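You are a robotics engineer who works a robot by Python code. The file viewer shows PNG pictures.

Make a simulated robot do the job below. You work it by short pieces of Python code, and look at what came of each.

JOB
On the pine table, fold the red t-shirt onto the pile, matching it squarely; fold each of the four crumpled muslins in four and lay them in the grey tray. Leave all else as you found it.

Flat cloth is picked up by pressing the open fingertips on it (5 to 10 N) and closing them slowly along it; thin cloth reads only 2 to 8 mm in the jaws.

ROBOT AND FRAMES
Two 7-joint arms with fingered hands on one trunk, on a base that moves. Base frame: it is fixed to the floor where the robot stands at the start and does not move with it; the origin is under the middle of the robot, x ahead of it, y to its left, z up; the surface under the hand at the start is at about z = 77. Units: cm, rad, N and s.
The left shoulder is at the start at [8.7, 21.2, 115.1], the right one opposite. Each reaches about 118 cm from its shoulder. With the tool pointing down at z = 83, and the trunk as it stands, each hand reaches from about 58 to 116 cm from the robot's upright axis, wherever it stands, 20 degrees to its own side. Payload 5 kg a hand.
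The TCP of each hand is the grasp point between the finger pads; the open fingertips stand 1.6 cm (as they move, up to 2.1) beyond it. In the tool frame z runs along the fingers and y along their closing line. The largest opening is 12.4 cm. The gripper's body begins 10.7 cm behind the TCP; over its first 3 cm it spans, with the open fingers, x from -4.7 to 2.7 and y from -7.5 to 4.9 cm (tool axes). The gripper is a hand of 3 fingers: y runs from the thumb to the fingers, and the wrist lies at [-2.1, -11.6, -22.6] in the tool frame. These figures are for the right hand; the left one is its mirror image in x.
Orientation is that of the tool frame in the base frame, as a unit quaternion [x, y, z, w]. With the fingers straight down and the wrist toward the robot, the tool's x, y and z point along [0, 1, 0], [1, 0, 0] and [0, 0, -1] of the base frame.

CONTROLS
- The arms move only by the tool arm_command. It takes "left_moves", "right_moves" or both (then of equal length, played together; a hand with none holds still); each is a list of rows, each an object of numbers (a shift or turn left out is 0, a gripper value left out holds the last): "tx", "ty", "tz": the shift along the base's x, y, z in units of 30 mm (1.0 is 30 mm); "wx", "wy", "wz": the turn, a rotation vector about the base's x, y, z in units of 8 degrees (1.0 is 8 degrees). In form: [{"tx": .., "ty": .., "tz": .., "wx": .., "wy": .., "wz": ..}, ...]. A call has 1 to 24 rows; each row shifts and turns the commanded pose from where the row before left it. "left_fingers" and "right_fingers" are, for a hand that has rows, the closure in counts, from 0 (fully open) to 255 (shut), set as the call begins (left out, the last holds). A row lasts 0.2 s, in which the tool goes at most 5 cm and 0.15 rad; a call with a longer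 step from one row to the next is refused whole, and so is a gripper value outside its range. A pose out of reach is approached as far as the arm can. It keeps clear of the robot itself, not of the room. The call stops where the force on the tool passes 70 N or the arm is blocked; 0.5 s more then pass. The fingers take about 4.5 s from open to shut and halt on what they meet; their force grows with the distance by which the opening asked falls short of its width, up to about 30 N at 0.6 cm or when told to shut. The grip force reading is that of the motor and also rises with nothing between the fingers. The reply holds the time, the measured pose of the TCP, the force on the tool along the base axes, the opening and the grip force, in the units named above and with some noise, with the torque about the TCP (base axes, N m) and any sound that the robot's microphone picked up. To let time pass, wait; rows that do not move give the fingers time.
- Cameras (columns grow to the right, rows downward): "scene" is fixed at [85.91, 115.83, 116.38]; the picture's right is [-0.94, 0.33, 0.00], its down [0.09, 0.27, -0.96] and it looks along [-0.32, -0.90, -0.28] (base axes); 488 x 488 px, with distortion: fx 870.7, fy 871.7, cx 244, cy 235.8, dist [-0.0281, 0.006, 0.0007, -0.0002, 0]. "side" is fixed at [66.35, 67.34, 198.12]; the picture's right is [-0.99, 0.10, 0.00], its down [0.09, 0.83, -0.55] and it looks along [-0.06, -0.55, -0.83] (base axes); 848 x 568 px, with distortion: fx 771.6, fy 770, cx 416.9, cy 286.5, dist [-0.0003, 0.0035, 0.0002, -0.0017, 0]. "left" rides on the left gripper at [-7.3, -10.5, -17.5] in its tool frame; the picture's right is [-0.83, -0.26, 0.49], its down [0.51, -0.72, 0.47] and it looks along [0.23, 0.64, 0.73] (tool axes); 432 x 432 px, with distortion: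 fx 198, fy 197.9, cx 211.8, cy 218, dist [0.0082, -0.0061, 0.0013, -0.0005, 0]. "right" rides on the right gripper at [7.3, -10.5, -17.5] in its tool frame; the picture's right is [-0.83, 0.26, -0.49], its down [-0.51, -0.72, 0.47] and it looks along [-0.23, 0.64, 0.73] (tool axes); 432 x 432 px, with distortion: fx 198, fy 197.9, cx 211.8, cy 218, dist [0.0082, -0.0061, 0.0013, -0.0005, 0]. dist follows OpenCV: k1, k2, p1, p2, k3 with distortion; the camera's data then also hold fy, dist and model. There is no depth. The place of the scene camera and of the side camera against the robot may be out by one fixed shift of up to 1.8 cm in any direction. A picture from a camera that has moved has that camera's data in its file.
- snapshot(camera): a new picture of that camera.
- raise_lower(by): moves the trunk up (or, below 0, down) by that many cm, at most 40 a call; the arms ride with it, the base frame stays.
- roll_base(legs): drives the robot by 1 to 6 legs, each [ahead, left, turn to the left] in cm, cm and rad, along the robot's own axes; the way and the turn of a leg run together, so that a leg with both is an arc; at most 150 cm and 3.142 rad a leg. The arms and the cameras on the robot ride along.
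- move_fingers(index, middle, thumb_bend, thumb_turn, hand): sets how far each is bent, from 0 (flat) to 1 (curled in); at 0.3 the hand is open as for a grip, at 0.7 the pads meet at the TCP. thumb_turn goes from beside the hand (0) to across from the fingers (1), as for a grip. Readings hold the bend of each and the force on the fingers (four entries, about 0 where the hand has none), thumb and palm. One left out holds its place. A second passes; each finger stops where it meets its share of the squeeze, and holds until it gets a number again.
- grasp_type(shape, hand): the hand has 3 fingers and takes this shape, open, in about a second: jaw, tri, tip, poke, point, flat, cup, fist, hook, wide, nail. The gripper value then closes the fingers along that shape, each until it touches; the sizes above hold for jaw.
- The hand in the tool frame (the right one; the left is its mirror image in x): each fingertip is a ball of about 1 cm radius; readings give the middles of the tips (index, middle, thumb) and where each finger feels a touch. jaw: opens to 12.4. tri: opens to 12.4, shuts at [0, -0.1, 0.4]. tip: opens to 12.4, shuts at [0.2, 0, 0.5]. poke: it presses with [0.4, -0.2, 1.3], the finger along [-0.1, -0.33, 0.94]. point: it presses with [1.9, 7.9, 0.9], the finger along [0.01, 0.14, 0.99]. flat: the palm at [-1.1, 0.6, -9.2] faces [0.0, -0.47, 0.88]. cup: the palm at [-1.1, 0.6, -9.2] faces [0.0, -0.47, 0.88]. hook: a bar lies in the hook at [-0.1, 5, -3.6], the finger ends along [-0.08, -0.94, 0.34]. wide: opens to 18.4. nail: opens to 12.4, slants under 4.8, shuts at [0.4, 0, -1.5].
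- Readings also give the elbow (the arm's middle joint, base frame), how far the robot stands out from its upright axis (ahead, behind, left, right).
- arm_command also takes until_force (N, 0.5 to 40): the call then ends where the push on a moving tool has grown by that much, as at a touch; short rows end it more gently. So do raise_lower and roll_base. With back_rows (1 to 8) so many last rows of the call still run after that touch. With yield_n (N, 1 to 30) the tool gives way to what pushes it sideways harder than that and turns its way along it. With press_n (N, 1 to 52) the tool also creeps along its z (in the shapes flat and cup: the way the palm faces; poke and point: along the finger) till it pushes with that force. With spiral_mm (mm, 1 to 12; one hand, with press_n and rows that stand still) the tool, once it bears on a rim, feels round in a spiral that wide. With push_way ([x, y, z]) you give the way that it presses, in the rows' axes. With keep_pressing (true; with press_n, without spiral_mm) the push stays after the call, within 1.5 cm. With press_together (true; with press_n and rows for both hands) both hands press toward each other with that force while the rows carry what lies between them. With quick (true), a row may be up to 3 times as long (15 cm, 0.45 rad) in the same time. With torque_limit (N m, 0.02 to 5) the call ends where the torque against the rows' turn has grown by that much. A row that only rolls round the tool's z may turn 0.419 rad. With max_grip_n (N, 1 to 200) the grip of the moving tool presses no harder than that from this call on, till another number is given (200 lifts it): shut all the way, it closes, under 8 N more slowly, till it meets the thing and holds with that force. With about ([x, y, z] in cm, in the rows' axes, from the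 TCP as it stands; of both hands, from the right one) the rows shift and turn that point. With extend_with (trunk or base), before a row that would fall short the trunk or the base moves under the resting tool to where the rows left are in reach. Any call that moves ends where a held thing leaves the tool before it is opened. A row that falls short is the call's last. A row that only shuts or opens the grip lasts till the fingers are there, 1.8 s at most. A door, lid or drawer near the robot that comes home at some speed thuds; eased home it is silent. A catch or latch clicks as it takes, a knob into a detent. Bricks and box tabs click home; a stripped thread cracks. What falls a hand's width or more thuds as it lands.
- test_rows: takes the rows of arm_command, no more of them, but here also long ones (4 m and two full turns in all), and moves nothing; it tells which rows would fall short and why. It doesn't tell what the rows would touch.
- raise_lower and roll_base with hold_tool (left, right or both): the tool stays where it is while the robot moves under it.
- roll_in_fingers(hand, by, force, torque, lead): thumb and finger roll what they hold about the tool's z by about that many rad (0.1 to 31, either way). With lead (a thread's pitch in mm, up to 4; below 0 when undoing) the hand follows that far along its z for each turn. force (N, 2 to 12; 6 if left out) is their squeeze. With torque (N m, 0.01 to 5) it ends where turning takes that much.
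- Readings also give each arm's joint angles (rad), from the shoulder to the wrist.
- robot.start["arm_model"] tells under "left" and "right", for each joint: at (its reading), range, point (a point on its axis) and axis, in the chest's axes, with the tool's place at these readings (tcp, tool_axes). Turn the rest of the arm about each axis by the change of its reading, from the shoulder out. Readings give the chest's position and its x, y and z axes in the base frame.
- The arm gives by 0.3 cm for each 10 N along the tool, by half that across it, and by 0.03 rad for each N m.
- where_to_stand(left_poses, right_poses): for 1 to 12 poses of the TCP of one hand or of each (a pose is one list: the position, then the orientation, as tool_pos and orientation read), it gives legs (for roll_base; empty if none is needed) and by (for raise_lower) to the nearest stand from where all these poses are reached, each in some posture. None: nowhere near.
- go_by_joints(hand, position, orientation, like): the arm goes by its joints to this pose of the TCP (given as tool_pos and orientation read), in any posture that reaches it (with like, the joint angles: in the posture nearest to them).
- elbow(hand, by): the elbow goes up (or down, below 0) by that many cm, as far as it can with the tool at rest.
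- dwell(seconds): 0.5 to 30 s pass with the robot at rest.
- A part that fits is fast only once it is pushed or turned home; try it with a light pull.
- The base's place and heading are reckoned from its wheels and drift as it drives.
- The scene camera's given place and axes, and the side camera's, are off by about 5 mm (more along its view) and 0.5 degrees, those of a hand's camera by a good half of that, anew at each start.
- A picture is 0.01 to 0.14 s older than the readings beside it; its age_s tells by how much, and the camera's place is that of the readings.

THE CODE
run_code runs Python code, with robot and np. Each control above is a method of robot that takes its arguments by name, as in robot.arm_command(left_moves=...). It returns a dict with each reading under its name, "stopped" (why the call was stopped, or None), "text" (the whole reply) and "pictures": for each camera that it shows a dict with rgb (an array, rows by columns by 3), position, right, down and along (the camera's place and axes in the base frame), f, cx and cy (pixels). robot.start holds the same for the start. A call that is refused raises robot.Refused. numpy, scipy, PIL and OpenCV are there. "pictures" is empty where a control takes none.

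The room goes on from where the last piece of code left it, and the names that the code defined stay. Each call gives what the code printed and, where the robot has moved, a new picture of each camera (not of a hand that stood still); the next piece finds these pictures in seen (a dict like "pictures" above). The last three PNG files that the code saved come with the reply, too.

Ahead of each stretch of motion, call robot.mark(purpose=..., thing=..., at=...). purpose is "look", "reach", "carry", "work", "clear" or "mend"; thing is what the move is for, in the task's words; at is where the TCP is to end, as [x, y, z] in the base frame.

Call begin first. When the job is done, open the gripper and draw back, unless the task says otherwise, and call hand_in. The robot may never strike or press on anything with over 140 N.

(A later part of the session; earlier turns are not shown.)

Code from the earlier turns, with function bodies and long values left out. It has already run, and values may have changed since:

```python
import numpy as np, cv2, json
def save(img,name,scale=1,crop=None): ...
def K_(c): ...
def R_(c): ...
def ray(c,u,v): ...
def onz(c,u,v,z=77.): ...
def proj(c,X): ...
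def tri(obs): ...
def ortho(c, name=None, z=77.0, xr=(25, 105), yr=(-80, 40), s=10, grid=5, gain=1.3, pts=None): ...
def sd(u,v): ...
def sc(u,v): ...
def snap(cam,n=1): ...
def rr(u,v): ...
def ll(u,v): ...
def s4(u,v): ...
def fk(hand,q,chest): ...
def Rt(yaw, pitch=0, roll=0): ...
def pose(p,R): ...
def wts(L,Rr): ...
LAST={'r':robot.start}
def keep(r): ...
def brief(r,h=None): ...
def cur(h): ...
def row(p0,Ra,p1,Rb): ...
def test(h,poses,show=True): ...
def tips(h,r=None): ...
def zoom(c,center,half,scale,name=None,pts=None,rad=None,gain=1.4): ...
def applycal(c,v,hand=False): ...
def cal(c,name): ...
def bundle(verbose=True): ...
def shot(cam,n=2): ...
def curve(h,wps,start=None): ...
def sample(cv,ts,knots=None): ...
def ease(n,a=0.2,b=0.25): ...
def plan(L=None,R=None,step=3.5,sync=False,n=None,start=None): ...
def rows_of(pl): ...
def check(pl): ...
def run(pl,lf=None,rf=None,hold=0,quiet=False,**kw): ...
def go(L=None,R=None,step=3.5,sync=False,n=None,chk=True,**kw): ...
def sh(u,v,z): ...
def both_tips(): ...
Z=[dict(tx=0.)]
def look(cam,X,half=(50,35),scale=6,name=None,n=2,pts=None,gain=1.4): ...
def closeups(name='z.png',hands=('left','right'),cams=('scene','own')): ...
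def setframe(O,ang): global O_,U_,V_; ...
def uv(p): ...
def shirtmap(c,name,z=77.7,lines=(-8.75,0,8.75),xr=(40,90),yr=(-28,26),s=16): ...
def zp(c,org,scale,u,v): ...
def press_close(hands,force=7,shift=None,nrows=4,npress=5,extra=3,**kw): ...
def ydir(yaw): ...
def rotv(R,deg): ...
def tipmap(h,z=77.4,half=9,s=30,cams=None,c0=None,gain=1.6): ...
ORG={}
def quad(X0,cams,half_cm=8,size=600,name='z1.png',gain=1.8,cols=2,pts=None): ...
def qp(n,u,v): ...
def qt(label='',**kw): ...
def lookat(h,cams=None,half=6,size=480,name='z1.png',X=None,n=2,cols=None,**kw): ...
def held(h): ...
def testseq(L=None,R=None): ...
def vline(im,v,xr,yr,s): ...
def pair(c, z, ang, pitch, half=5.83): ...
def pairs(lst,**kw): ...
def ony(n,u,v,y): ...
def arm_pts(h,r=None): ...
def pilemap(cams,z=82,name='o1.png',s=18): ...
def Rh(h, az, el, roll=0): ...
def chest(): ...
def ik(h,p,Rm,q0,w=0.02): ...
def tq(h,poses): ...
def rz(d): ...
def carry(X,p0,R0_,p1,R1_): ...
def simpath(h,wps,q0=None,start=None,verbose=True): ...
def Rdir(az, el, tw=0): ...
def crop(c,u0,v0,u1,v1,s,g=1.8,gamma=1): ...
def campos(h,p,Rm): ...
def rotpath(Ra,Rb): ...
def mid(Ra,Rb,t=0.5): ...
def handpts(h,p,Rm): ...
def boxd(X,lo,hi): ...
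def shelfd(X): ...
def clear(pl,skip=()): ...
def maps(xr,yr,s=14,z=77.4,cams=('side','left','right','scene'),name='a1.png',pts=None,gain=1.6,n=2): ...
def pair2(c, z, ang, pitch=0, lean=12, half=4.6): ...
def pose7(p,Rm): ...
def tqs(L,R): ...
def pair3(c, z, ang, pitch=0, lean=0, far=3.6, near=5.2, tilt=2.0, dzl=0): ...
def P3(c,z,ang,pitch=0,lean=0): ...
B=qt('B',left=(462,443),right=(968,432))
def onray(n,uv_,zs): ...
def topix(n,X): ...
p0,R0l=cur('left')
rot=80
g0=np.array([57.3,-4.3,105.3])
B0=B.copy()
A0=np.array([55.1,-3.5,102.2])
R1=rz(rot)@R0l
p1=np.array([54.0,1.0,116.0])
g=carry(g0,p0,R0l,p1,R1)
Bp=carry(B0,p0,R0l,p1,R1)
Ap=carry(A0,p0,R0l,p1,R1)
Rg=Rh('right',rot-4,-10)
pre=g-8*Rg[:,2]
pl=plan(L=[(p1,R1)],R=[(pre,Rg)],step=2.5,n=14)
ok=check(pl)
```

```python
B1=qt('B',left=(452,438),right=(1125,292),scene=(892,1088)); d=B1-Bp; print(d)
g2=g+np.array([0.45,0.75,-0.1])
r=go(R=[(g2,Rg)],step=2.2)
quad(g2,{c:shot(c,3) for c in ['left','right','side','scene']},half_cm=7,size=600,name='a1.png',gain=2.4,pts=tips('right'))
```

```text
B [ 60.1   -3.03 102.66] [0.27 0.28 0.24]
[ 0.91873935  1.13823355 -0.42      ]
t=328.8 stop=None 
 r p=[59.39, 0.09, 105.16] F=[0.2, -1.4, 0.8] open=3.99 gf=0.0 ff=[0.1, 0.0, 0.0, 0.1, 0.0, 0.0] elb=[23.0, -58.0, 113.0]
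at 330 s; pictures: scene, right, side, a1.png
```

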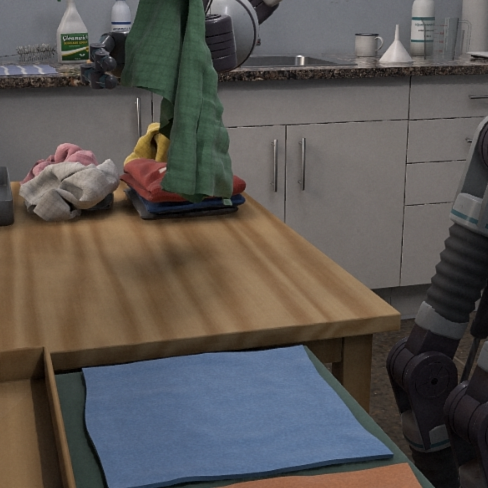

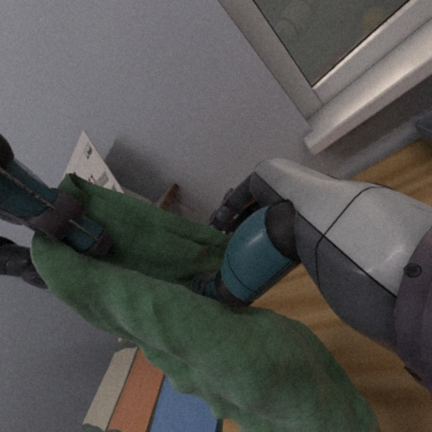

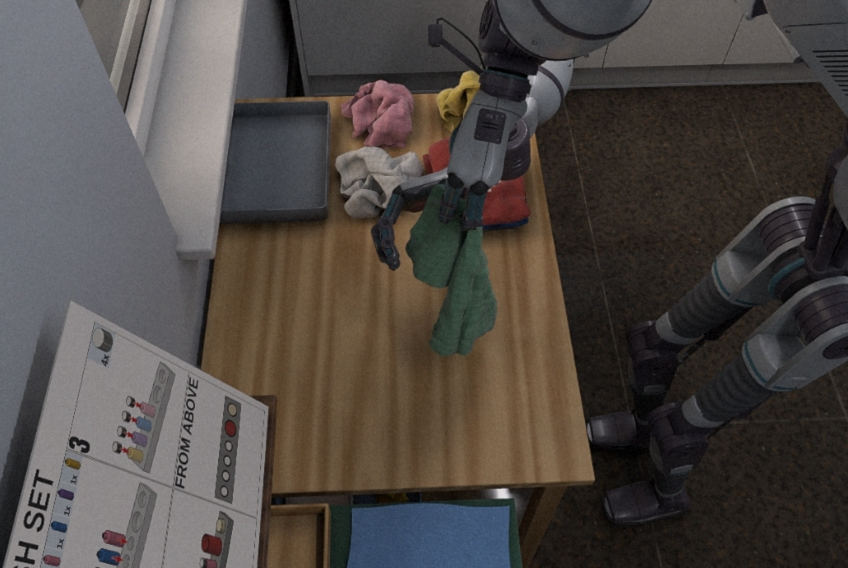

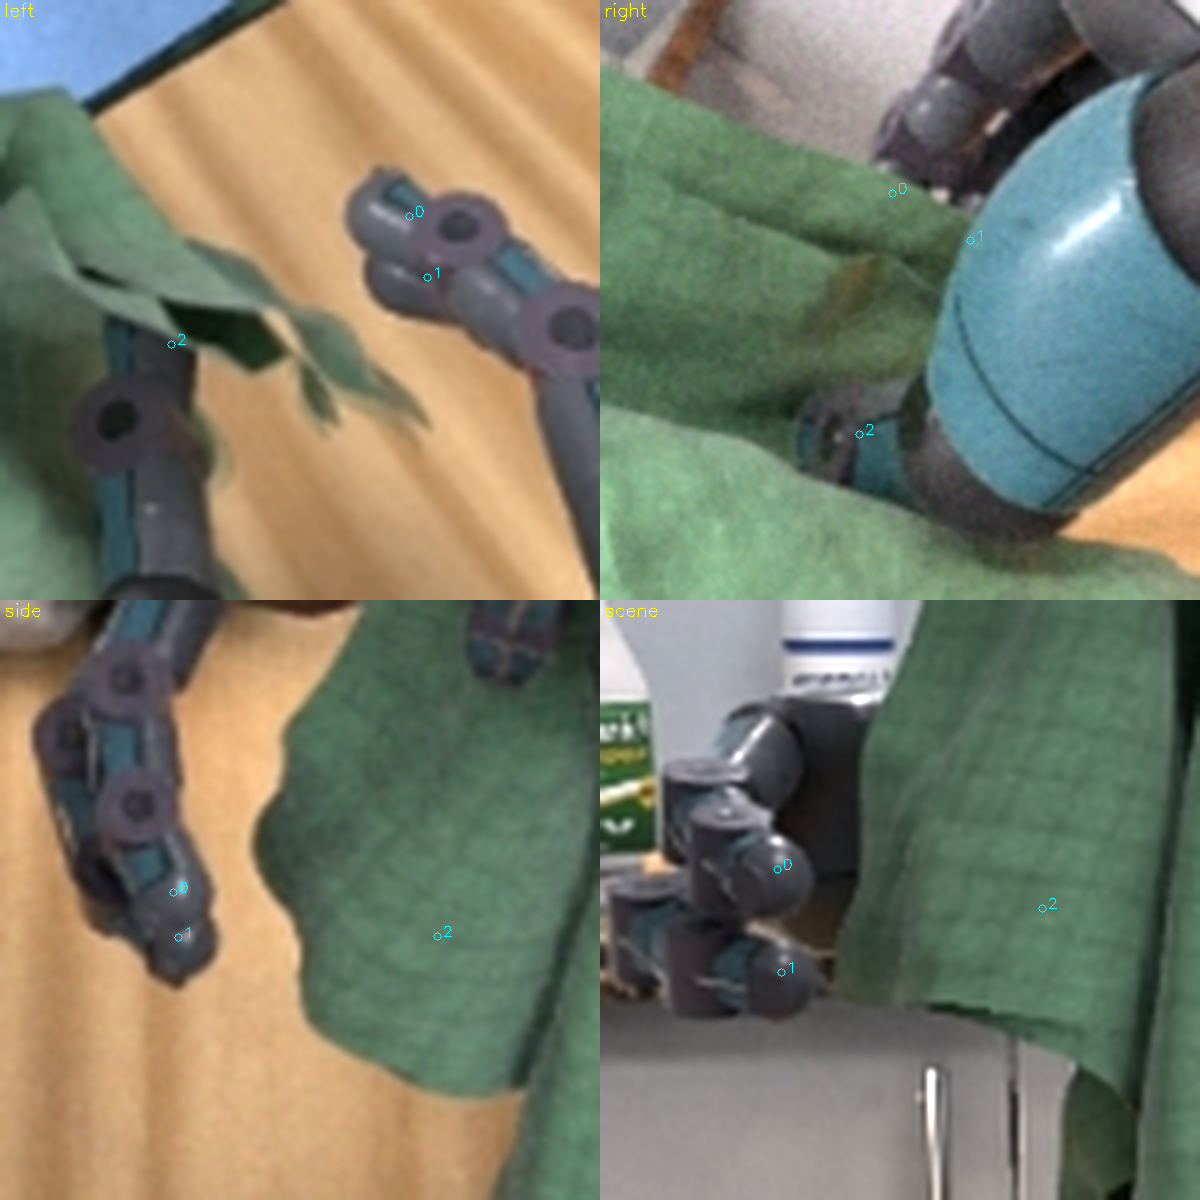

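```python
r=keep(robot.arm_command(right_moves=Z,right_fingers=255)); brief(r,'right'); print(r['right_fingertips'])
print('dist',np.linalg.norm(cur('left')[0]-cur('right')[0]))
def strip(c,z,az,pitch=0,rl=45,rr=0,w=12.2):
    # c: midpoint of the hands; az: long axis (thumb->fingers); pitch>0: fingers point toward az
    a=np.radians(az); Vv=np.array([np.cos(a),np.sin(a),0]); U=np.array([-Vv[1],Vv[0],0]); c=np.array([c[0],c[1],z],float)
    return (c+w/2*U,Rt(az,pitch,-rl)),(c-w/2*U,Rt(az,pitch,rr))
for az,c0,sg in [(60,(61,-10),1),(60,(72,12),-1),(45,(58,-10),1),(45,(76,12),-1),(35,(78,10),-1),(75,(64,-13),1)]:
    a=np.radians(az); dv=sg*np.array([np.cos(a),np.sin(a)]); c0=np.array(c0)
    s=[strip((60,-2),116,az),strip(c0,109,az),strip(c0+dv*15,98,az,-10*sg),strip(c0+dv*31,81.5,az,-20*sg)]
    L=[(cur('left')[0],cur('left')[1])]+[q[0] for q in s]; R=[([62,-3,109],Rh('right',100,-35))]+[q[1] for q in s]
    print(az,c0,sg,tqs(L,R)[:330])
```

```text
t=332.4 stop=None 
 r p=[59.38, 0.04, 105.26] F=[-1.1, -1.7, 3.2] open=0.00 gf=30.1 ff=[0.0, 0.1, 0.0, 0.0, 0.1, 0.0] elb=[22.0, -58.0, 113.0]
[[0.95, 0.22, 0.53], [-1.42, 0.34, 0.58], [-0.08, -1.09, 0.38]]
dist 11.971933845457041
60 [ 61 -10] 1 left hand would fall short: row 2, 3, 4, 5 (row 2: joint 3, 7 at its end (1 is at the shoulder); short by 0.6 cm and 0.593 rad; another posture of the arm reaches the last pose; with extend_with the robot looks
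60 [72 12] -1 left hand would fall short: row 2, 3, 4, 5 (row 2: joint 3, 7 at its end (1 is at the shoulder); short by 0.6 cm and 0.593 rad; another posture of the arm reaches the last pose; with extend_with the robot looks
45 [ 58 -10] 1 left hand would fall short: row 2, 3, 4, 5 (row 2: joint 3, 7 at its end (1 is at the shoulder); short by 1.7 cm and 0.681 rad; another posture of the arm reaches the last pose; with extend_with the robot looks
45 [76 12] -1 left hand would fall short: row 2, 3, 4, 5 (row 2: joint 3, 7 at its end (1 is at the shoulder); short by 1.7 cm and 0.681 rad; another posture of the arm reaches the last pose; with extend_with the robot looks
35 [78 10] -1 left hand would fall short: row 2, 3 (row 2: joint 3, 7 at its end (1 is at the shoulder); short by 2.5 cm and 0.768 rad; another posture of the arm reaches the last pose; with extend_with the robot looks for a | right hand would fall short: row 2, 3 (row 2: joint 3, 5 at its end (1 is at the shoulder); short by 5.5 cm and 0.698
75 [ 64 -13] 1 left hand would fall short: row 2, 3, 4, 5 (row 2: the arm would meet the robot's body; short by 1.3 cm and 0.524 rad; another posture of the arm reaches the last pose; with extend_with the robot looks for a pl
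at 333 s; pictures: scene, right, side
```

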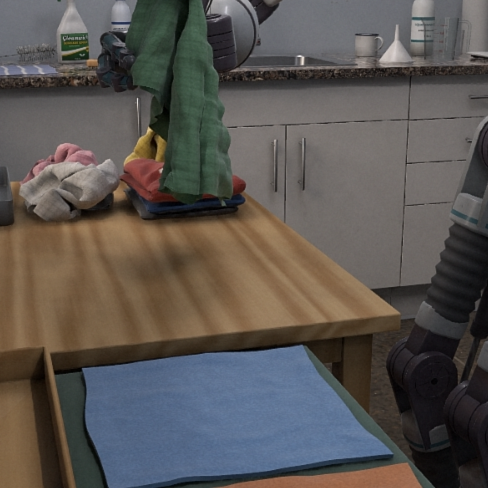

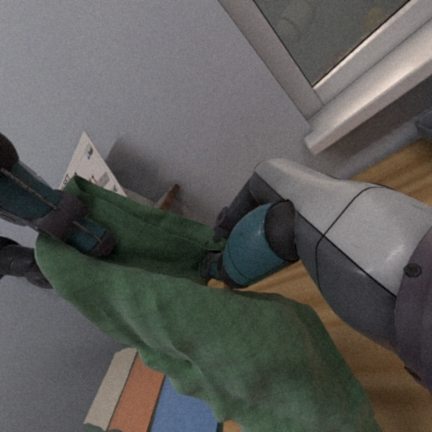

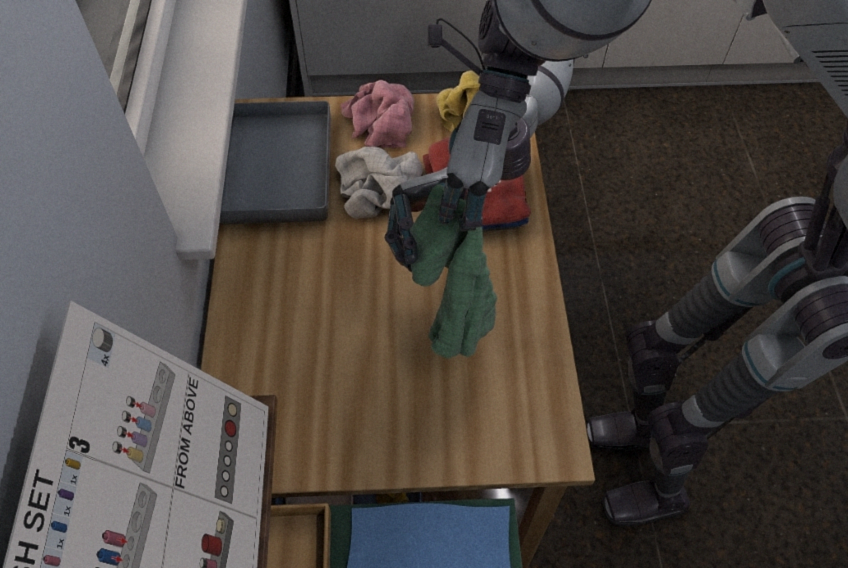

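```python
def ikbest(h,p,Rm,tries=None):
    seeds=[[2.2,0.6,-2.1,2.0,1.2,-1.3,1.5],[1.3,0.9,-1.1,2.0,0.7,-1.2,0.5],[1.9,0.3,-2.2,1.6,1.5,-1.5,-1.0],[1.0,1.0,-0.9,2.0,2.3,-0.4,0]]
    best=9
    for s_ in seeds:
        q,e=ik(h,p,Rm,s_)
        if q[5]<0.05 and e<best: best=e; qb=q
        if best<0.05: break
    return best
for az,c0,sg in [(45,(58,-6),1),(45,(76,14),-1),(35,(54,-8),1),(35,(78,12),-1),(25,(78,8),-1),(25,(52,-6),1),(-30,(78,-10),-1),(-45,(76,-12),-1),(-45,(54,12),1),(-60,(72,-14),-1)]:
    a=np.radians(az); dv=sg*np.array([np.cos(a),np.sin(a)]); c0=np.array(c0); out=[]
    for rl in (30,45):
        s=[strip(c0,109,az,0,rl,8),strip(c0+dv*15,98,az,-10*sg,rl,8),strip(c0+dv*31,81.5,az,-20*sg,rl,8)]
        out.append([round(ikbest('left',*q[0]),1) for q in s])
    out.append([round(ikbest('right',*q[1]),1) for q in s])
    Lp,Rp=pair3(c0+dv*16,79,az-90 if az>0 else az+90); Lq,Rq=pair3(c0+dv*16,99,az-90 if az>0 else az+90)
    print(az,c0,sg,out,'pinch',[round(ikbest(h,*q),1) for h,q in (('left',Lp),('left',Lq),('right',Rp),('right',Rq))])
```

```text
45 [58 -6] 1 [[np.float64(0.0), np.float64(0.0), np.float64(0.0)], [np.float64(0.0), np.float64(0.0), np.float64(0.0)], [np.float64(0.0), np.float64(0.0), np.float64(0.2)]] pinch [np.float64(0.0), np.float64(0.0), np.float64(0.0), np.float64(0.0)]
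45 [76 14] -1 [[np.float64(0.0), np.float64(0.0), np.float64(0.0)], [np.float64(0.0), np.float64(0.0), np.float64(0.0)], [np.float64(0.0), np.float64(0.0), np.float64(0.0)]] pinch [np.float64(0.0), np.float64(0.0), np.float64(0.0), np.float64(0.0)]
35 [54 -8] 1 [[np.float64(0.0), np.float64(0.0), np.float64(0.0)], [np.float64(0.3), np.float64(0.0), np.float64(0.0)], [np.float64(0.0), np.float64(0.0), np.float64(0.0)]] pinch [np.float64(0.0), np.float64(0.0), np.float64(0.0), np.float64(0.0)]
35 [78 12] -1 [[np.float64(0.0), np.float64(0.0), np.float64(0.0)], [np.float64(0.0), np.float64(0.0), np.float64(0.0)], [np.float64(0.0), np.float64(0.0), np.float64(0.0)]] pinch [np.float64(0.0), np.float64(0.0), np.float64(0.0), np.float64(0.0)]
25 [78  8] -1 [[np.float64(0.0), np.float64(0.0), np.float64(0.0)], [np.float64(0.0), np.float64(0.0), np.float64(0.0)], [np.float64(0.0), np.float64(0.0), np.float64(0.0)]] pinch [np.float64(0.0), np.float64(0.0), np.float64(0.0), np.float64(0.0)]
25 [52 -6] 1 [[np.float64(0.3), np.float64(0.0), np.float64(0.0)], [np.float64(2.1), np.float64(0.0), np.float64(0.0)], [np.float64(0.0), np.float64(0.0), np.float64(0.0)]] pinch [np.float64(0.0), np.float64(0.0), np.float64(0.0), np.float64(0.0)]
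-30 [ 78 -10] -1 [[np.float64(0.0), np.float64(0.0), np.float64(0.0)], [np.float64(0.0), np.float64(0.0), np.float64(0.0)], [np.float64(0.0), np.float64(0.0), np.float64(0.0)]] pinch [np.float64(0.0), np.float64(0.0), np.float64(0.0), np.float64(0.0)]
-45 [ 76 -12] -1 [[np.float64(0.0), np.float64(0.0), np.float64(0.0)], [np.float64(0.0), np.float64(0.0), np.float64(0.0)], [np.float64(0.0), np.float64(0.0), np.float64(0.0)]] pinch [np.float64(0.0), np.float64(0.0), np.float64(0.0), np.float64(0.0)]
-45 [54 12] 1 [[np.float64(0.0), np.float64(0.0), np.float64(0.0)], [np.float64(0.0), np.float64(0.0), np.float64(1.6)], [np.float64(0.0), np.float64(0.0), np.float64(0.0)]] pinch [np.float64(0.0), np.float64(0.0), np.float64(0.0), np.float64(0.0)]
-60 [ 72 -14] -1 [[np.float64(0.0), np.float64(0.0), np.float64(0.0)], [np.float64(0.0), np.float64(0.0), np.float64(0.0)], [np.float64(0.0), np.float64(0.0), np.float64(0.0)]] pinch [np.float64(0.0), np.float64(0.0), np.float64(0.0), np.float64(0.0)]
at 333 s; pictures: none, as the robot has not moved
```

```python
def tpl(pl):
    n=len(next(iter(pl.values()))[0]); k=max(1,int(np.ceil((n-1)/24))); ii=list(range(0,n-1,k))+[n-1]
    t=robot.test_rows(**rows_of({h:(p[ii],Rm[ii]) for h,(p,Rm) in pl.items()}))['text']
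    return 'OK' if 'every row is in reach' in t else ' | '.join(l[:170] for l in t.split('\n') if 'fall short' in l)
pL,RL=cur('left'); pR,RR=cur('right')
for az,c0,sg,rl in [(40,(56,-6),1,25),(40,(58,-4),1,30),(30,(55,-4),1,30),(30,(56,-2),1,40),(-30,(54,6),1,35),(-40,(54,8),1,35),(40,(77,12),-1,30)]:
    a=np.radians(az); dv=sg*np.array([np.cos(a),np.sin(a)]); c0=np.array(c0)
    s=[strip(c0,114,az,0,rl,8,11.8),strip(c0+dv*3,108,az,0,rl,8,11.8),strip(c0+dv*17,98,az,-10*sg,rl,8,11.8),strip(c0+dv*31,81.5,az,-20*sg,rl,8,11.8)]
    mR=((pR+s[0][1][0])/2+[1,-1.5,-1],Rh('right',100,-30)); mL=((pL+s[0][0][0])/2+[0,1,1],mid(RL,s[0][0][1]))
    pl=plan(L=[mL]+[q[0] for q in s],R=[mR]+[q[1] for q in s],sync=True)
    print(az,c0,sg,rl,tpl(pl))
```

```text
40 [56 -6] 1 25 left hand would fall short: row 5, 6, 7, 8, 9, 10, 11, 12, 13 (row 5: the arm would meet the robot's body; short by 0.4 cm and 0.087 rad; another posture of the arm reach
40 [58 -4] 1 30 left hand would fall short: row 4, 5, 6, 7, 8, 9, 10, 11, 12 (row 4: joint 3, 7 at its end (1 is at the shoulder); short by 0.2 cm and 0.07 rad; another posture of the ar | right hand would fall short: row 20 (row 20: the arm is stretched; short by 1.0 cm and 0.017 rad; the last pose is in reach with the trunk moved by -15.0 cm; with extend_
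30 [55 -4] 1 30 left hand would fall short: row 4, 5 (row 4: joint 3, 7 at its end (1 is at the shoulder); short by 0.3 cm and 0.087 rad; another posture of the arm reaches the last pose | right hand would fall short: row 7, 8, 9, 10, 11, 12 (row 7: joint 3, 5 at its end (1 is at the shoulder); short by 1.7 cm and 0.192 rad; another posture of the arm reach
30 [56 -2] 1 40 left hand would fall short: row 3, 4, 5, 6, 7, 8, 9, 10, 11, 12 (row 3: joint 3, 7 at its end (1 is at the shoulder); short by 0.4 cm and 0.07 rad; another posture of the | right hand would fall short: row 7, 8, 9, 10, 11, 12 (row 7: joint 3, 5 at its end (1 is at the shoulder); short by 1.4 cm and 0.175 rad; another posture of the arm reach
-30 [54  6] 1 35 right hand would fall short: row 8, 9, 10, 11, 12, 13, 14, 15, 16, 17, 18, 19, 20, 21, 22, 23 (row 8: joint 3, 5 at its end (1 is at the shoulder); short by 0.5 cm and 0.
-40 [54  8] 1 35 left hand would fall short: row 23 (row 23: the arm is stretched; short by 0.5 cm and 0.0 rad; the last pose is in reach with the trunk moved by -10.0 cm; with extend_wit | right hand would fall short: row 8, 9, 10, 11, 12, 13, 14, 15, 16, 17, 18, 19, 20, 21, 22, 23 (row 8: joint 3, 5 at its end (1 is at the shoulder); short by 0.5 cm and 0.
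40 [77 12] -1 30 OK
at 333 s; pictures: scene, side
```

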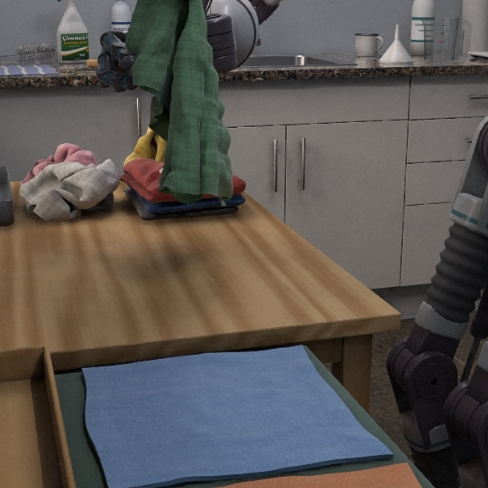

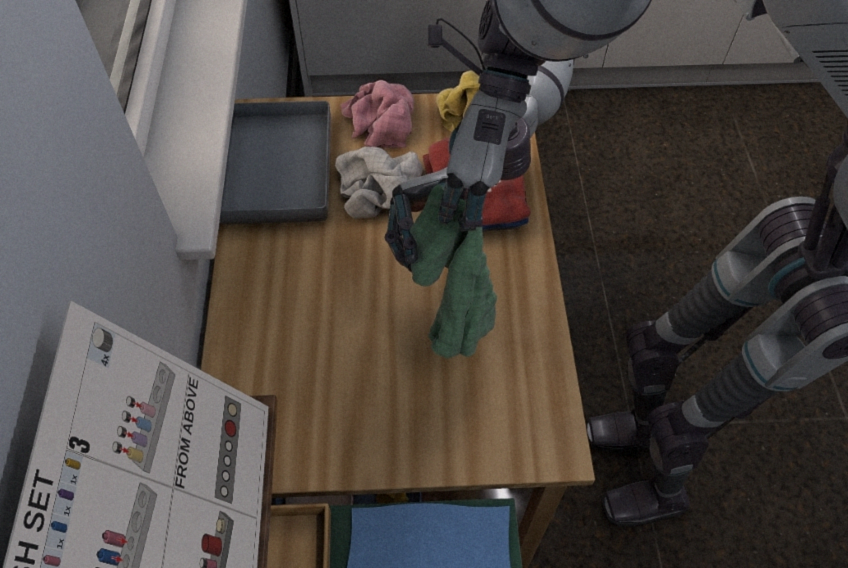

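```python
az,c0,sg,rl=40,np.array([75.5,10.5]),-1,32
a=np.radians(az); dv=sg*np.array([np.cos(a),np.sin(a)])
s=[strip(c0,112.5,az,0,rl,8,11.8),strip(c0+dv*3,107.5,az,0,rl,8,11.8),strip(c0+dv*17,97,az,-10*sg,rl,8,11.8),strip(c0+dv*32,81.5,az,-20*sg,rl,8,11.8)]
mR=((pR+s[0][1][0])/2+[1,-1.2,-0.5],Rh('right',100,-30)); mL=((pL+s[0][0][0])/2+[0,1,1],mid(RL,s[0][0][1]))
pl=plan(L=[mL]+[q[0] for q in s],R=[mR]+[q[1] for q in s],sync=True); print(tpl(pl)); clear(pl)
pl=plan(L=[mL,s[0][0]],R=[mR,s[0][1]],sync=True); t=tpl(pl); print(t,np.round(np.linalg.norm(pl['left'][0]-pl['right'][0],axis=1),1))
robot.mark(purpose='work',thing='lay the half-folded green muslin flat',at=[float(v) for v in s[-1][1][0]])
if t=='OK' and np.linalg.norm(pl['left'][0]-pl['right'][0],axis=1).max()<12.2:
    r=run(pl,hold=3); print(r['left_joint angles'], r['right_joint angles'])
    quad(np.array([75,10,97.]),{c:shot(c,3) for c in ['left','right','side','scene']},half_cm=19,size=640,name='a1.png',gain=2.2)
```

```text
OK
left {'table': (5.6, 'thumb', 38)}
right {'table': (6.4, 'thumb', 38), 'pile': (2.7, 'thumb', 38)}
OK [12.  11.9 11.8 12.  12.3 12.5 12.5 12.6 12.7 12.8 12.8 12.6 12.3 12.
 11.8]
at 333 s; pictures: scene, side
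```

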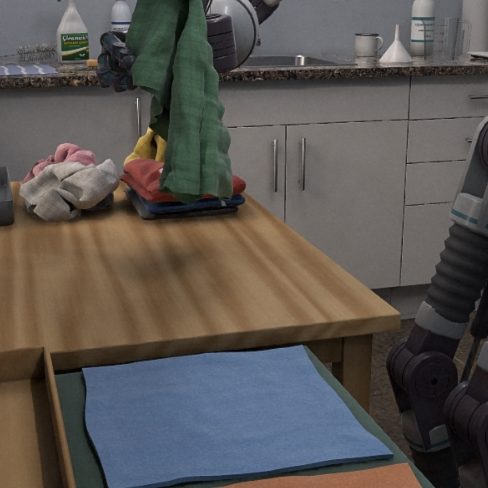

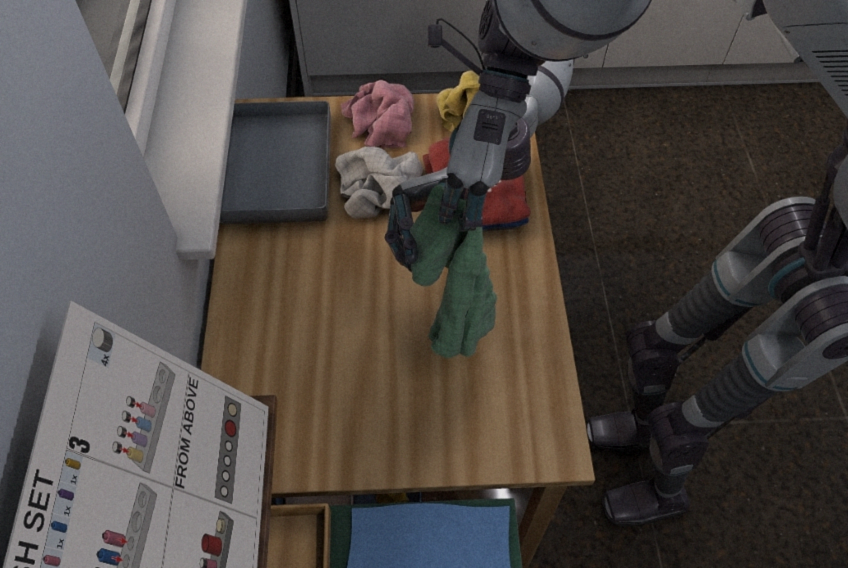

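```python
W=11.4
s=[strip(c0,112.5,az,0,rl,8,W),strip(c0+dv*3,107.5,az,0,rl,8,W),strip(c0+dv*17,97,az,-10*sg,rl,8,W),strip(c0+dv*32,81.5,az,-20*sg,rl,8,W)]
mR=((pR+s[0][1][0])/2+[0.3,-0.5,-0.2],Rh('right',100,-30)); mL=((pL+s[0][0][0])/2+[0,0.3,0.2],mid(RL,s[0][0][1]))
pl=plan(L=[mL,s[0][0]],R=[mR,s[0][1]],sync=True); t=tpl(pl); print(t,np.round(np.linalg.norm(pl['left'][0]-pl['right'][0],axis=1),1))
if t=='OK' and np.linalg.norm(pl['left'][0]-pl['right'][0],axis=1).max()<12.1:
    r=run(pl,hold=3); print(r['left_joint angles'], r['right_joint angles'])
    quad(np.array([75,10,97.]),{c:shot(c,3) for c in ['left','right','side','scene']},half_cm=19,size=640,name='a1.png',gain=2.2)
```

```text
OK [12.  11.6 11.1 10.7 10.5 10.5 10.5 10.6 10.8 11.  11.2 11.4 11.4 11.4
 11.4]
t=336.8 stop=None 
 l p=[71.91, 14.83, 112.6] F=[2.4, -1.7, 0.0] open=0.00 gf=30.4 ff=[0.0, 0.0, 0.1, 0.1, 0.1, 0.0] elb=[35.0, 55.0, 146.0] 
 r p=[79.23, 6.16, 112.39] F=[-2.9, 2.9, -0.1] open=0.00 gf=29.9 ff=[0.1, 0.0, 0.1, 0.0, 0.0, 0.1] elb=[45.0, -35.0, 151.0]
[2.117, 0.843, -2.122, 2.091, 0.733, -1.098, 2.449] [2.157, 0.347, -2.22, 1.459, 2.011, -0.49, 0.251]
at 338 s; pictures: scene, right, left, side, a1.png
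```

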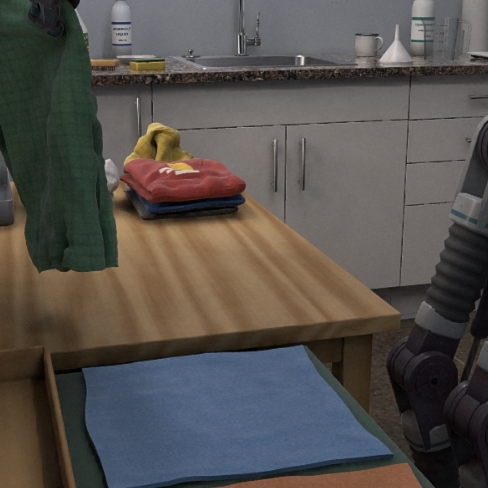

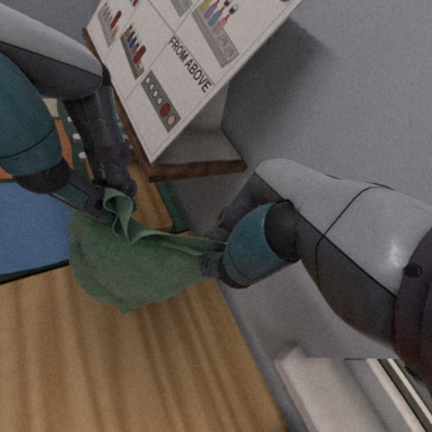

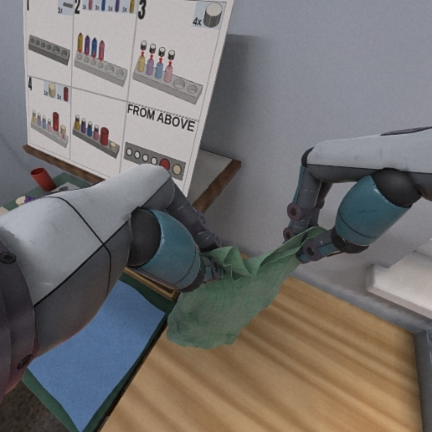

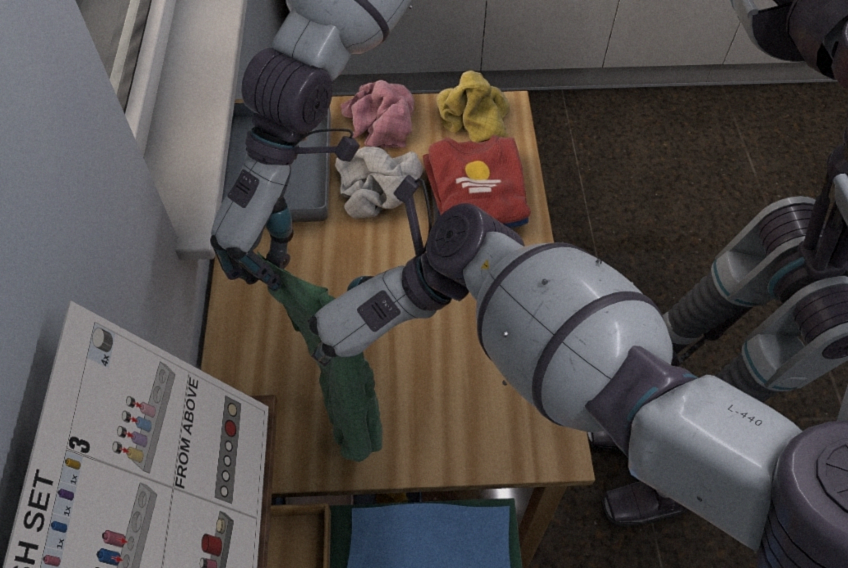

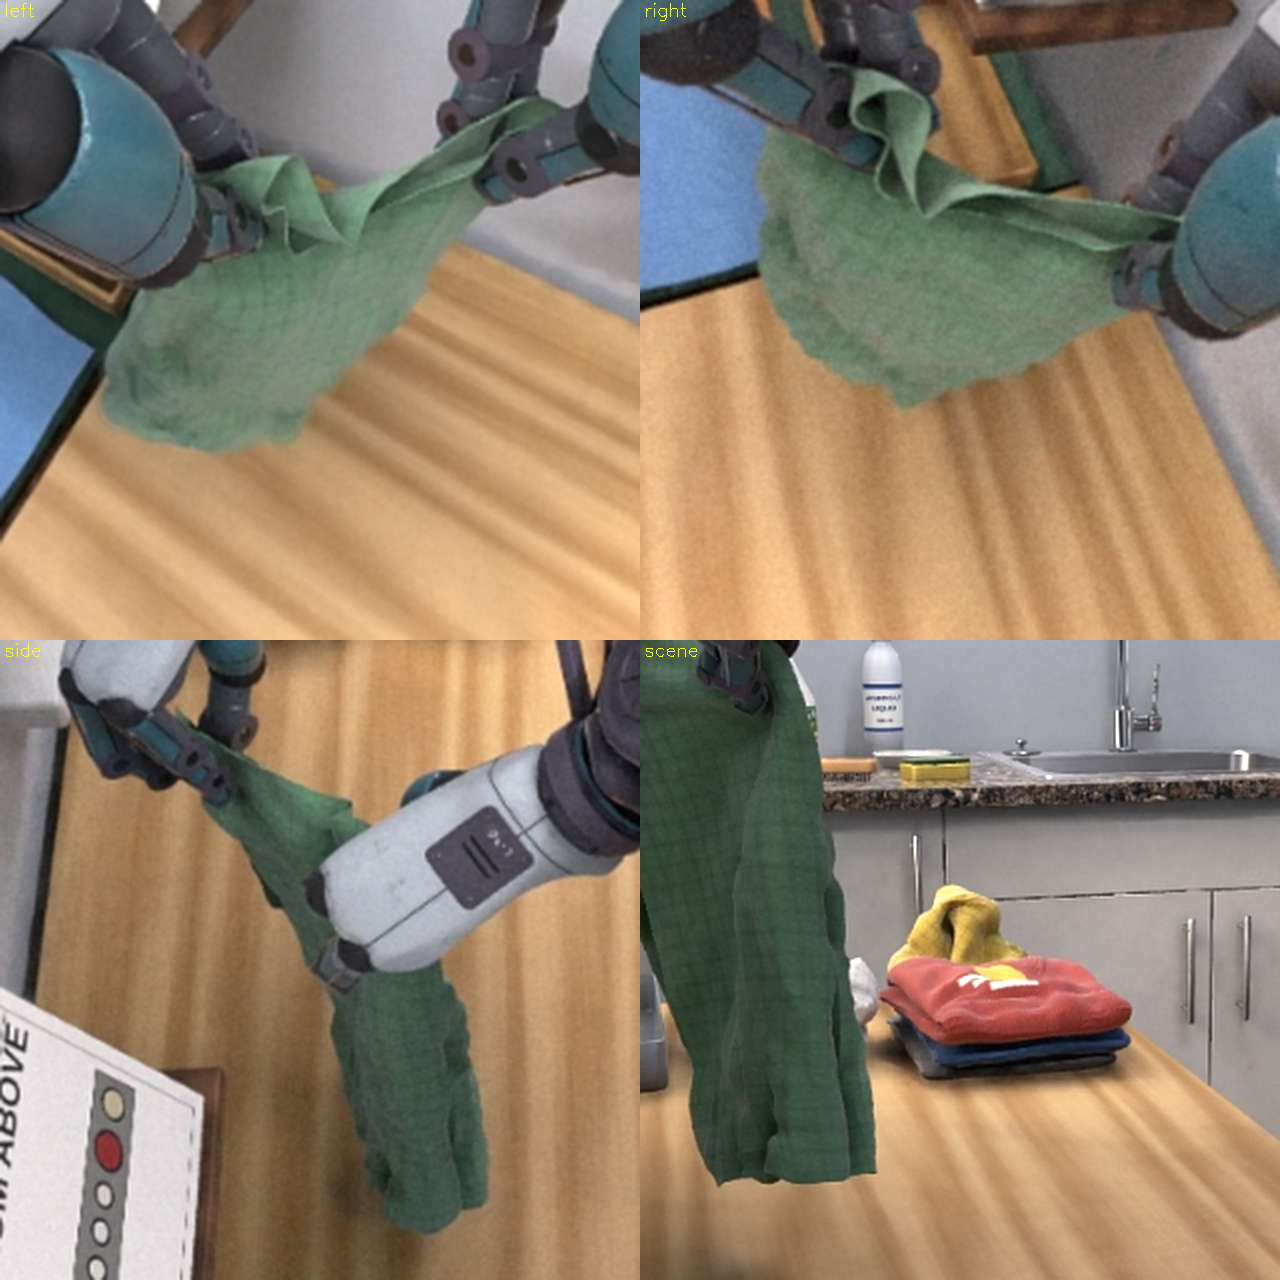

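```python
W=11.1
s=[strip(c0+dv*1.5,107,az,0,rl,8,W),strip(c0+dv*9,103.5,az,3,rl,8,W),strip(c0+dv*19,95.5,az,10,rl,8,W),strip(c0+dv*27,86,az,17,rl,8,W),strip(c0+dv*32,82,az,20,rl,8,W)]
pl=plan(L=[q[0] for q in s],R=[q[1] for q in s],sync=True,step=2.8); t=tpl(pl); print(t); clear(pl)
if t=='OK':
    r=run(pl); maps((44,86),(-22,24),s=15)
```

```text
OK
left {'shelf': (7.2, 'knuckle', 3), 'table': (6.1, 'thumb', 22)}
right {'table': (6.9, 'thumb', 22), 'pile': (3.0, 'thumb', 22)}
t=342.7 stop=None 
 l p=[47.33, -5.78, 82.06] F=[0.6, 0.3, 0.3] open=0.00 gf=29.2 ff=[0.0, 0.0, 0.0, 0.0, 0.0, 0.1] elb=[31.0, 37.0, 101.0] 
 r p=[54.51, -14.33, 82.12] F=[-1.3, 1.2, 0.0] open=0.00 gf=29.7 ff=[0.1, 0.0, 0.0, 0.1, 0.0, 0.1] elb=[21.0, -62.0, 119.0]
at 343 s; pictures: scene, right, left, side, a1.png
```

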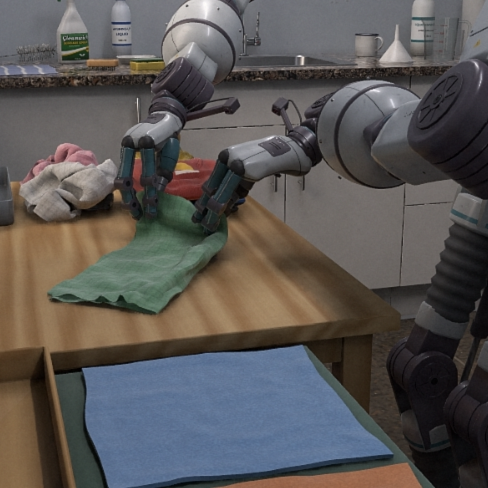

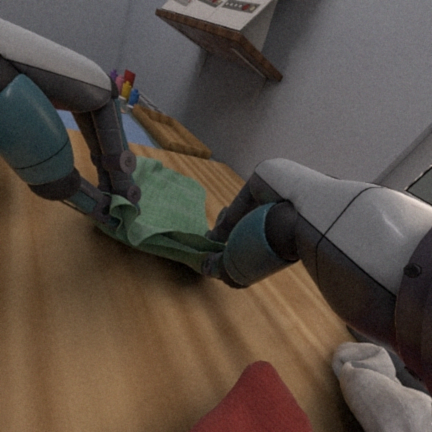

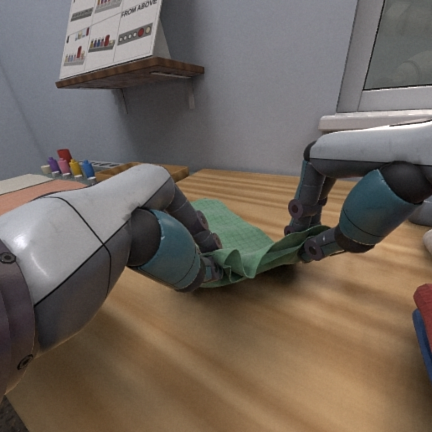

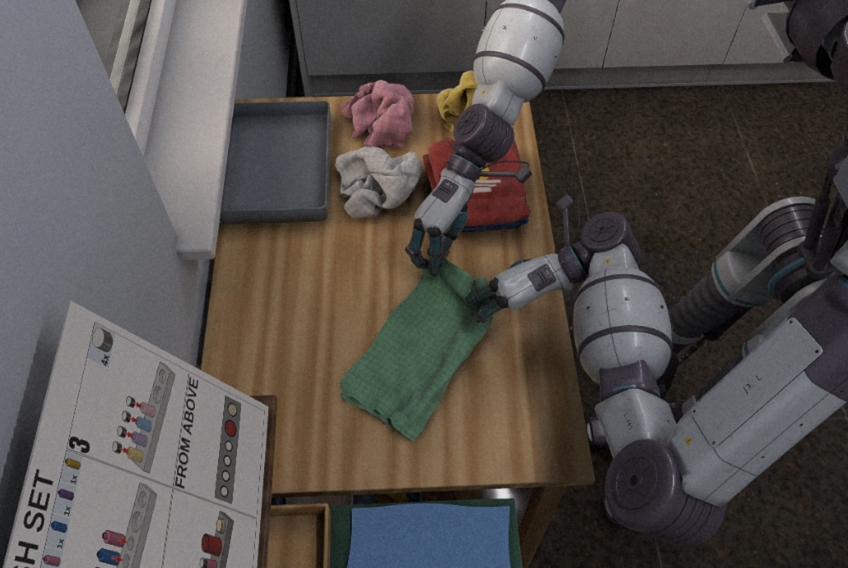

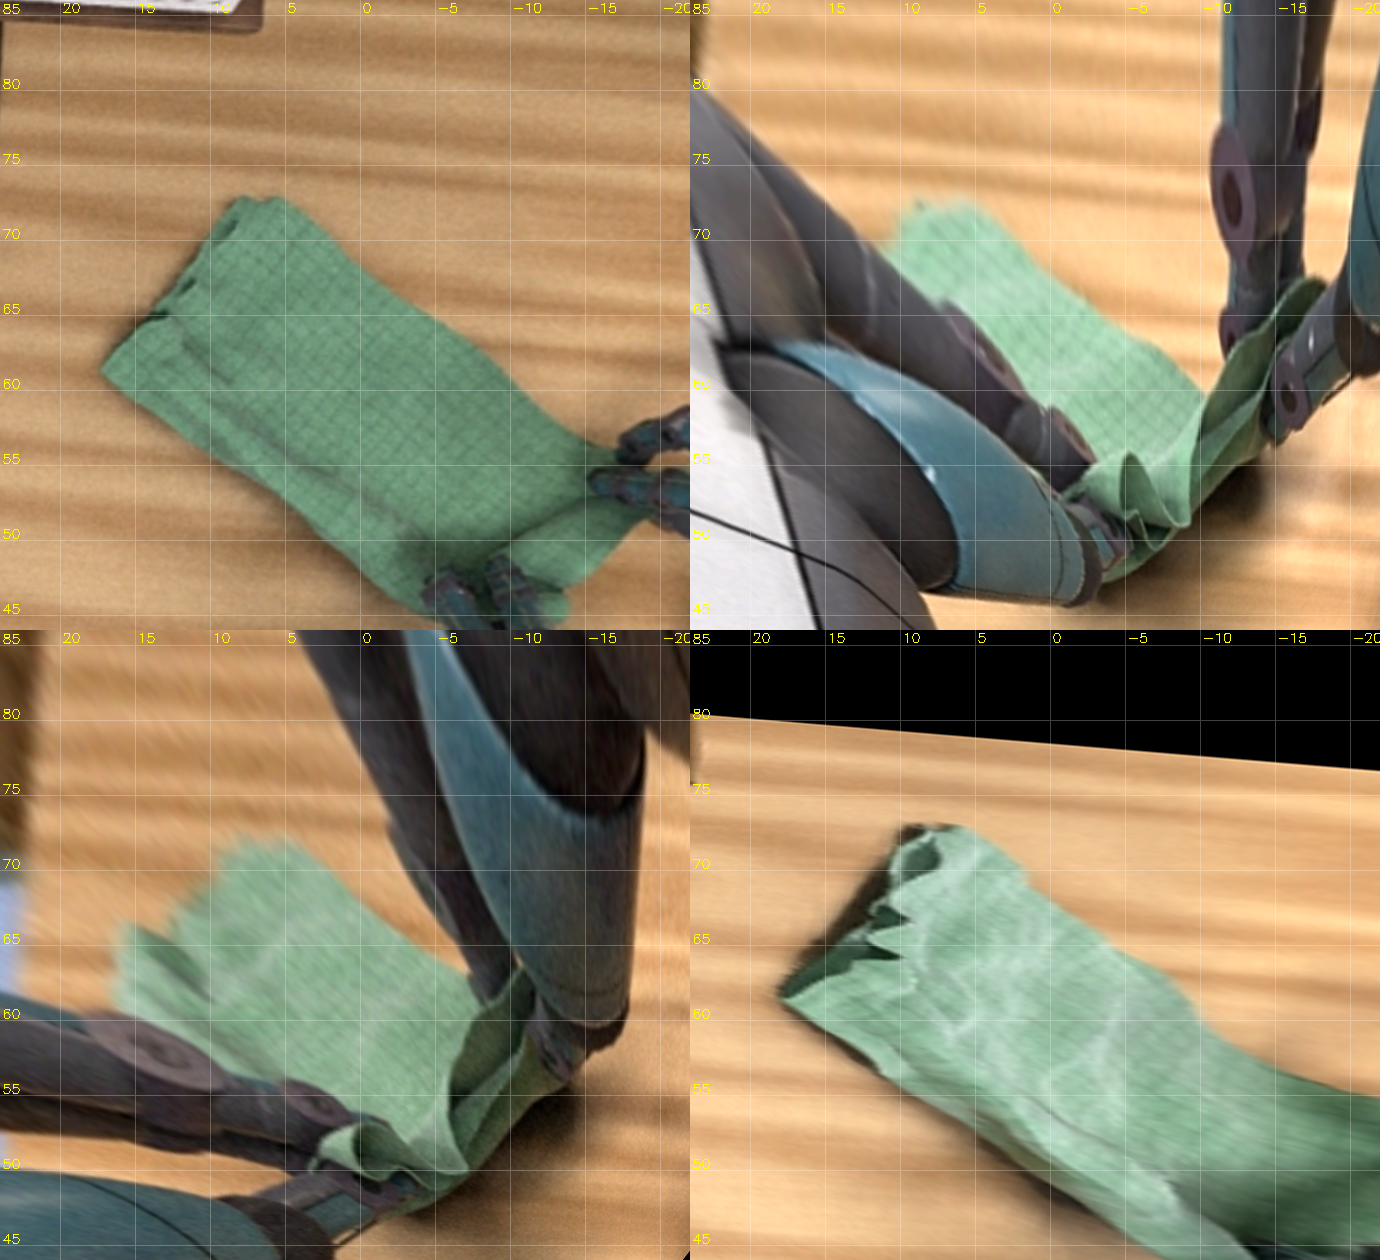

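```python
r=LAST['r']; print(r['left_joint angles'], r['right_joint angles'])
pL,RL=cur('left'); pR,RR=cur('right'); bk=np.array([dv[0],dv[1],0])
Lp,Rp=pair3((55.8,-1.2),86,-42,tilt=1.3)
WL=[(pL+2*bk+[0,0,4.5],RL),([48,1,92],Rt(-10,10,-10)),([49.5,4.5,91],Rt(-80,5,0)),Lp]
WR=[(pR+2*bk+[0,0,4.5],RR),([57,-14,90],Rt(43,12,5)),([60,-8,89],Rt(46,5,0)),Rp]
pl=plan(L=WL,R=WR,sync=True); t=tpl(pl); print(t,len(pl['left'][0])); clear(pl); simpath('left',WL)
```

```text
[0.901, 0.417, -1.758, 2.037, -0.456, -1.88, 2.386] [1.045, 1.096, -1.573, 1.981, 0.089, -0.213, 1.126]
OK 27
left {'table': (6.3, 'thumb', 0)}
right {'table': (7.1, 'thumb', 0), 'pile': (3.0, 'thumb', 0)}
l [45.8 -7.1 86.6] e=0.00 q [ 0.92  0.39 -1.74  2.12 -0.44 -1.98  2.33] elb [ 32.  36. 101.] wr [ 24.  -8. 100.]
l [48.  1. 92.] e=0.00 q [ 1.35  0.8  -1.82  2.36  0.12 -1.25  1.73] elb [ 35.  53. 121.] wr [ 34.  10. 112.]
l [49.5  4.5 91. ] e=0.00 q [ 2.08  0.61 -2.56  2.08  0.58 -0.03  0.83] elb [ 41.  47. 145.] wr [ 49.  18. 112.]
l [51.9  2.3 86. ] e=0.00 q [ 1.95  0.36 -2.48  1.69 -0.39  0.69  1.19] elb [ 47.  36. 141.] wr [ 62.  10. 108.]
at 343 s; pictures: scene, side
```

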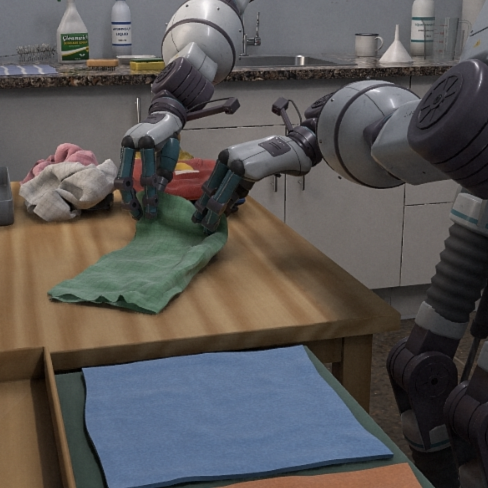

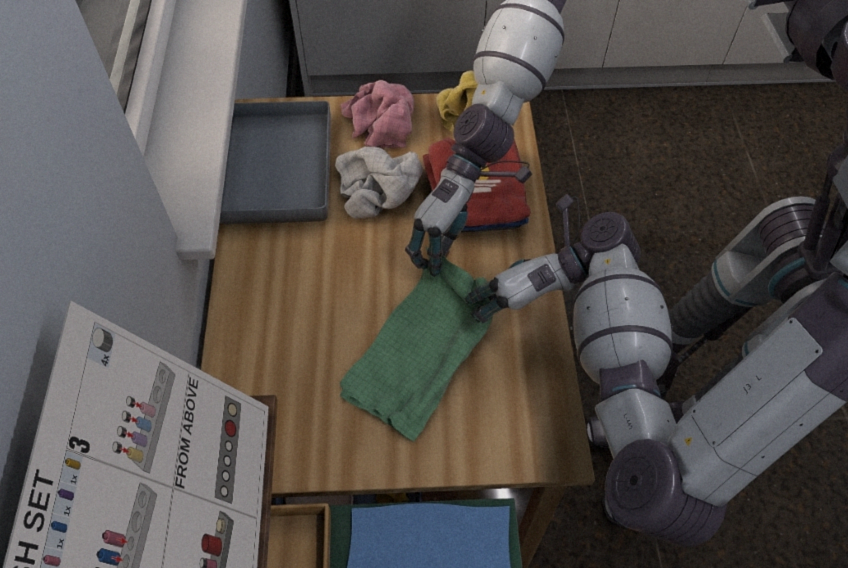

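```python
robot.mark(purpose='clear',thing='end of the green muslin',at=[float(v) for v in pR+2*bk+[0,0,7]])
r=keep(robot.arm_command(left_moves=Z*3,right_moves=Z*3,left_fingers=155,right_fingers=155))
r=go(L=[(pL+2*bk+[0,0,3.5],RL),(pL+2*bk+[-1,2,8.5],Rt(25,15,-22))],R=[(pR+2*bk+[0,0,3.5],RR),(pR+2*bk+[2.5,-1,8.5],Rt(42,12,5))],sync=True,step=2.5)
maps((38,78),(-22,22),s=16,z=77.7)
```

```text
t=346.4 stop=None 
 l p=[44.76, -5.06, 90.53] F=[0.2, 0.9, 0.1] open=4.75 gf=0.1 ff=[0.1, 0.1, 0.0, 0.0, 0.0, 0.0] elb=[28.0, 41.0, 101.0] 
 r p=[55.47, -16.55, 90.61] F=[-0.6, 0.2, 0.4] open=4.88 gf=0.1 ff=[0.0, 0.0, 0.0, 0.1, 0.1, 0.0] elb=[24.0, -63.0, 130.0]
at 346 s; pictures: scene, right, left, side, a1.png
```

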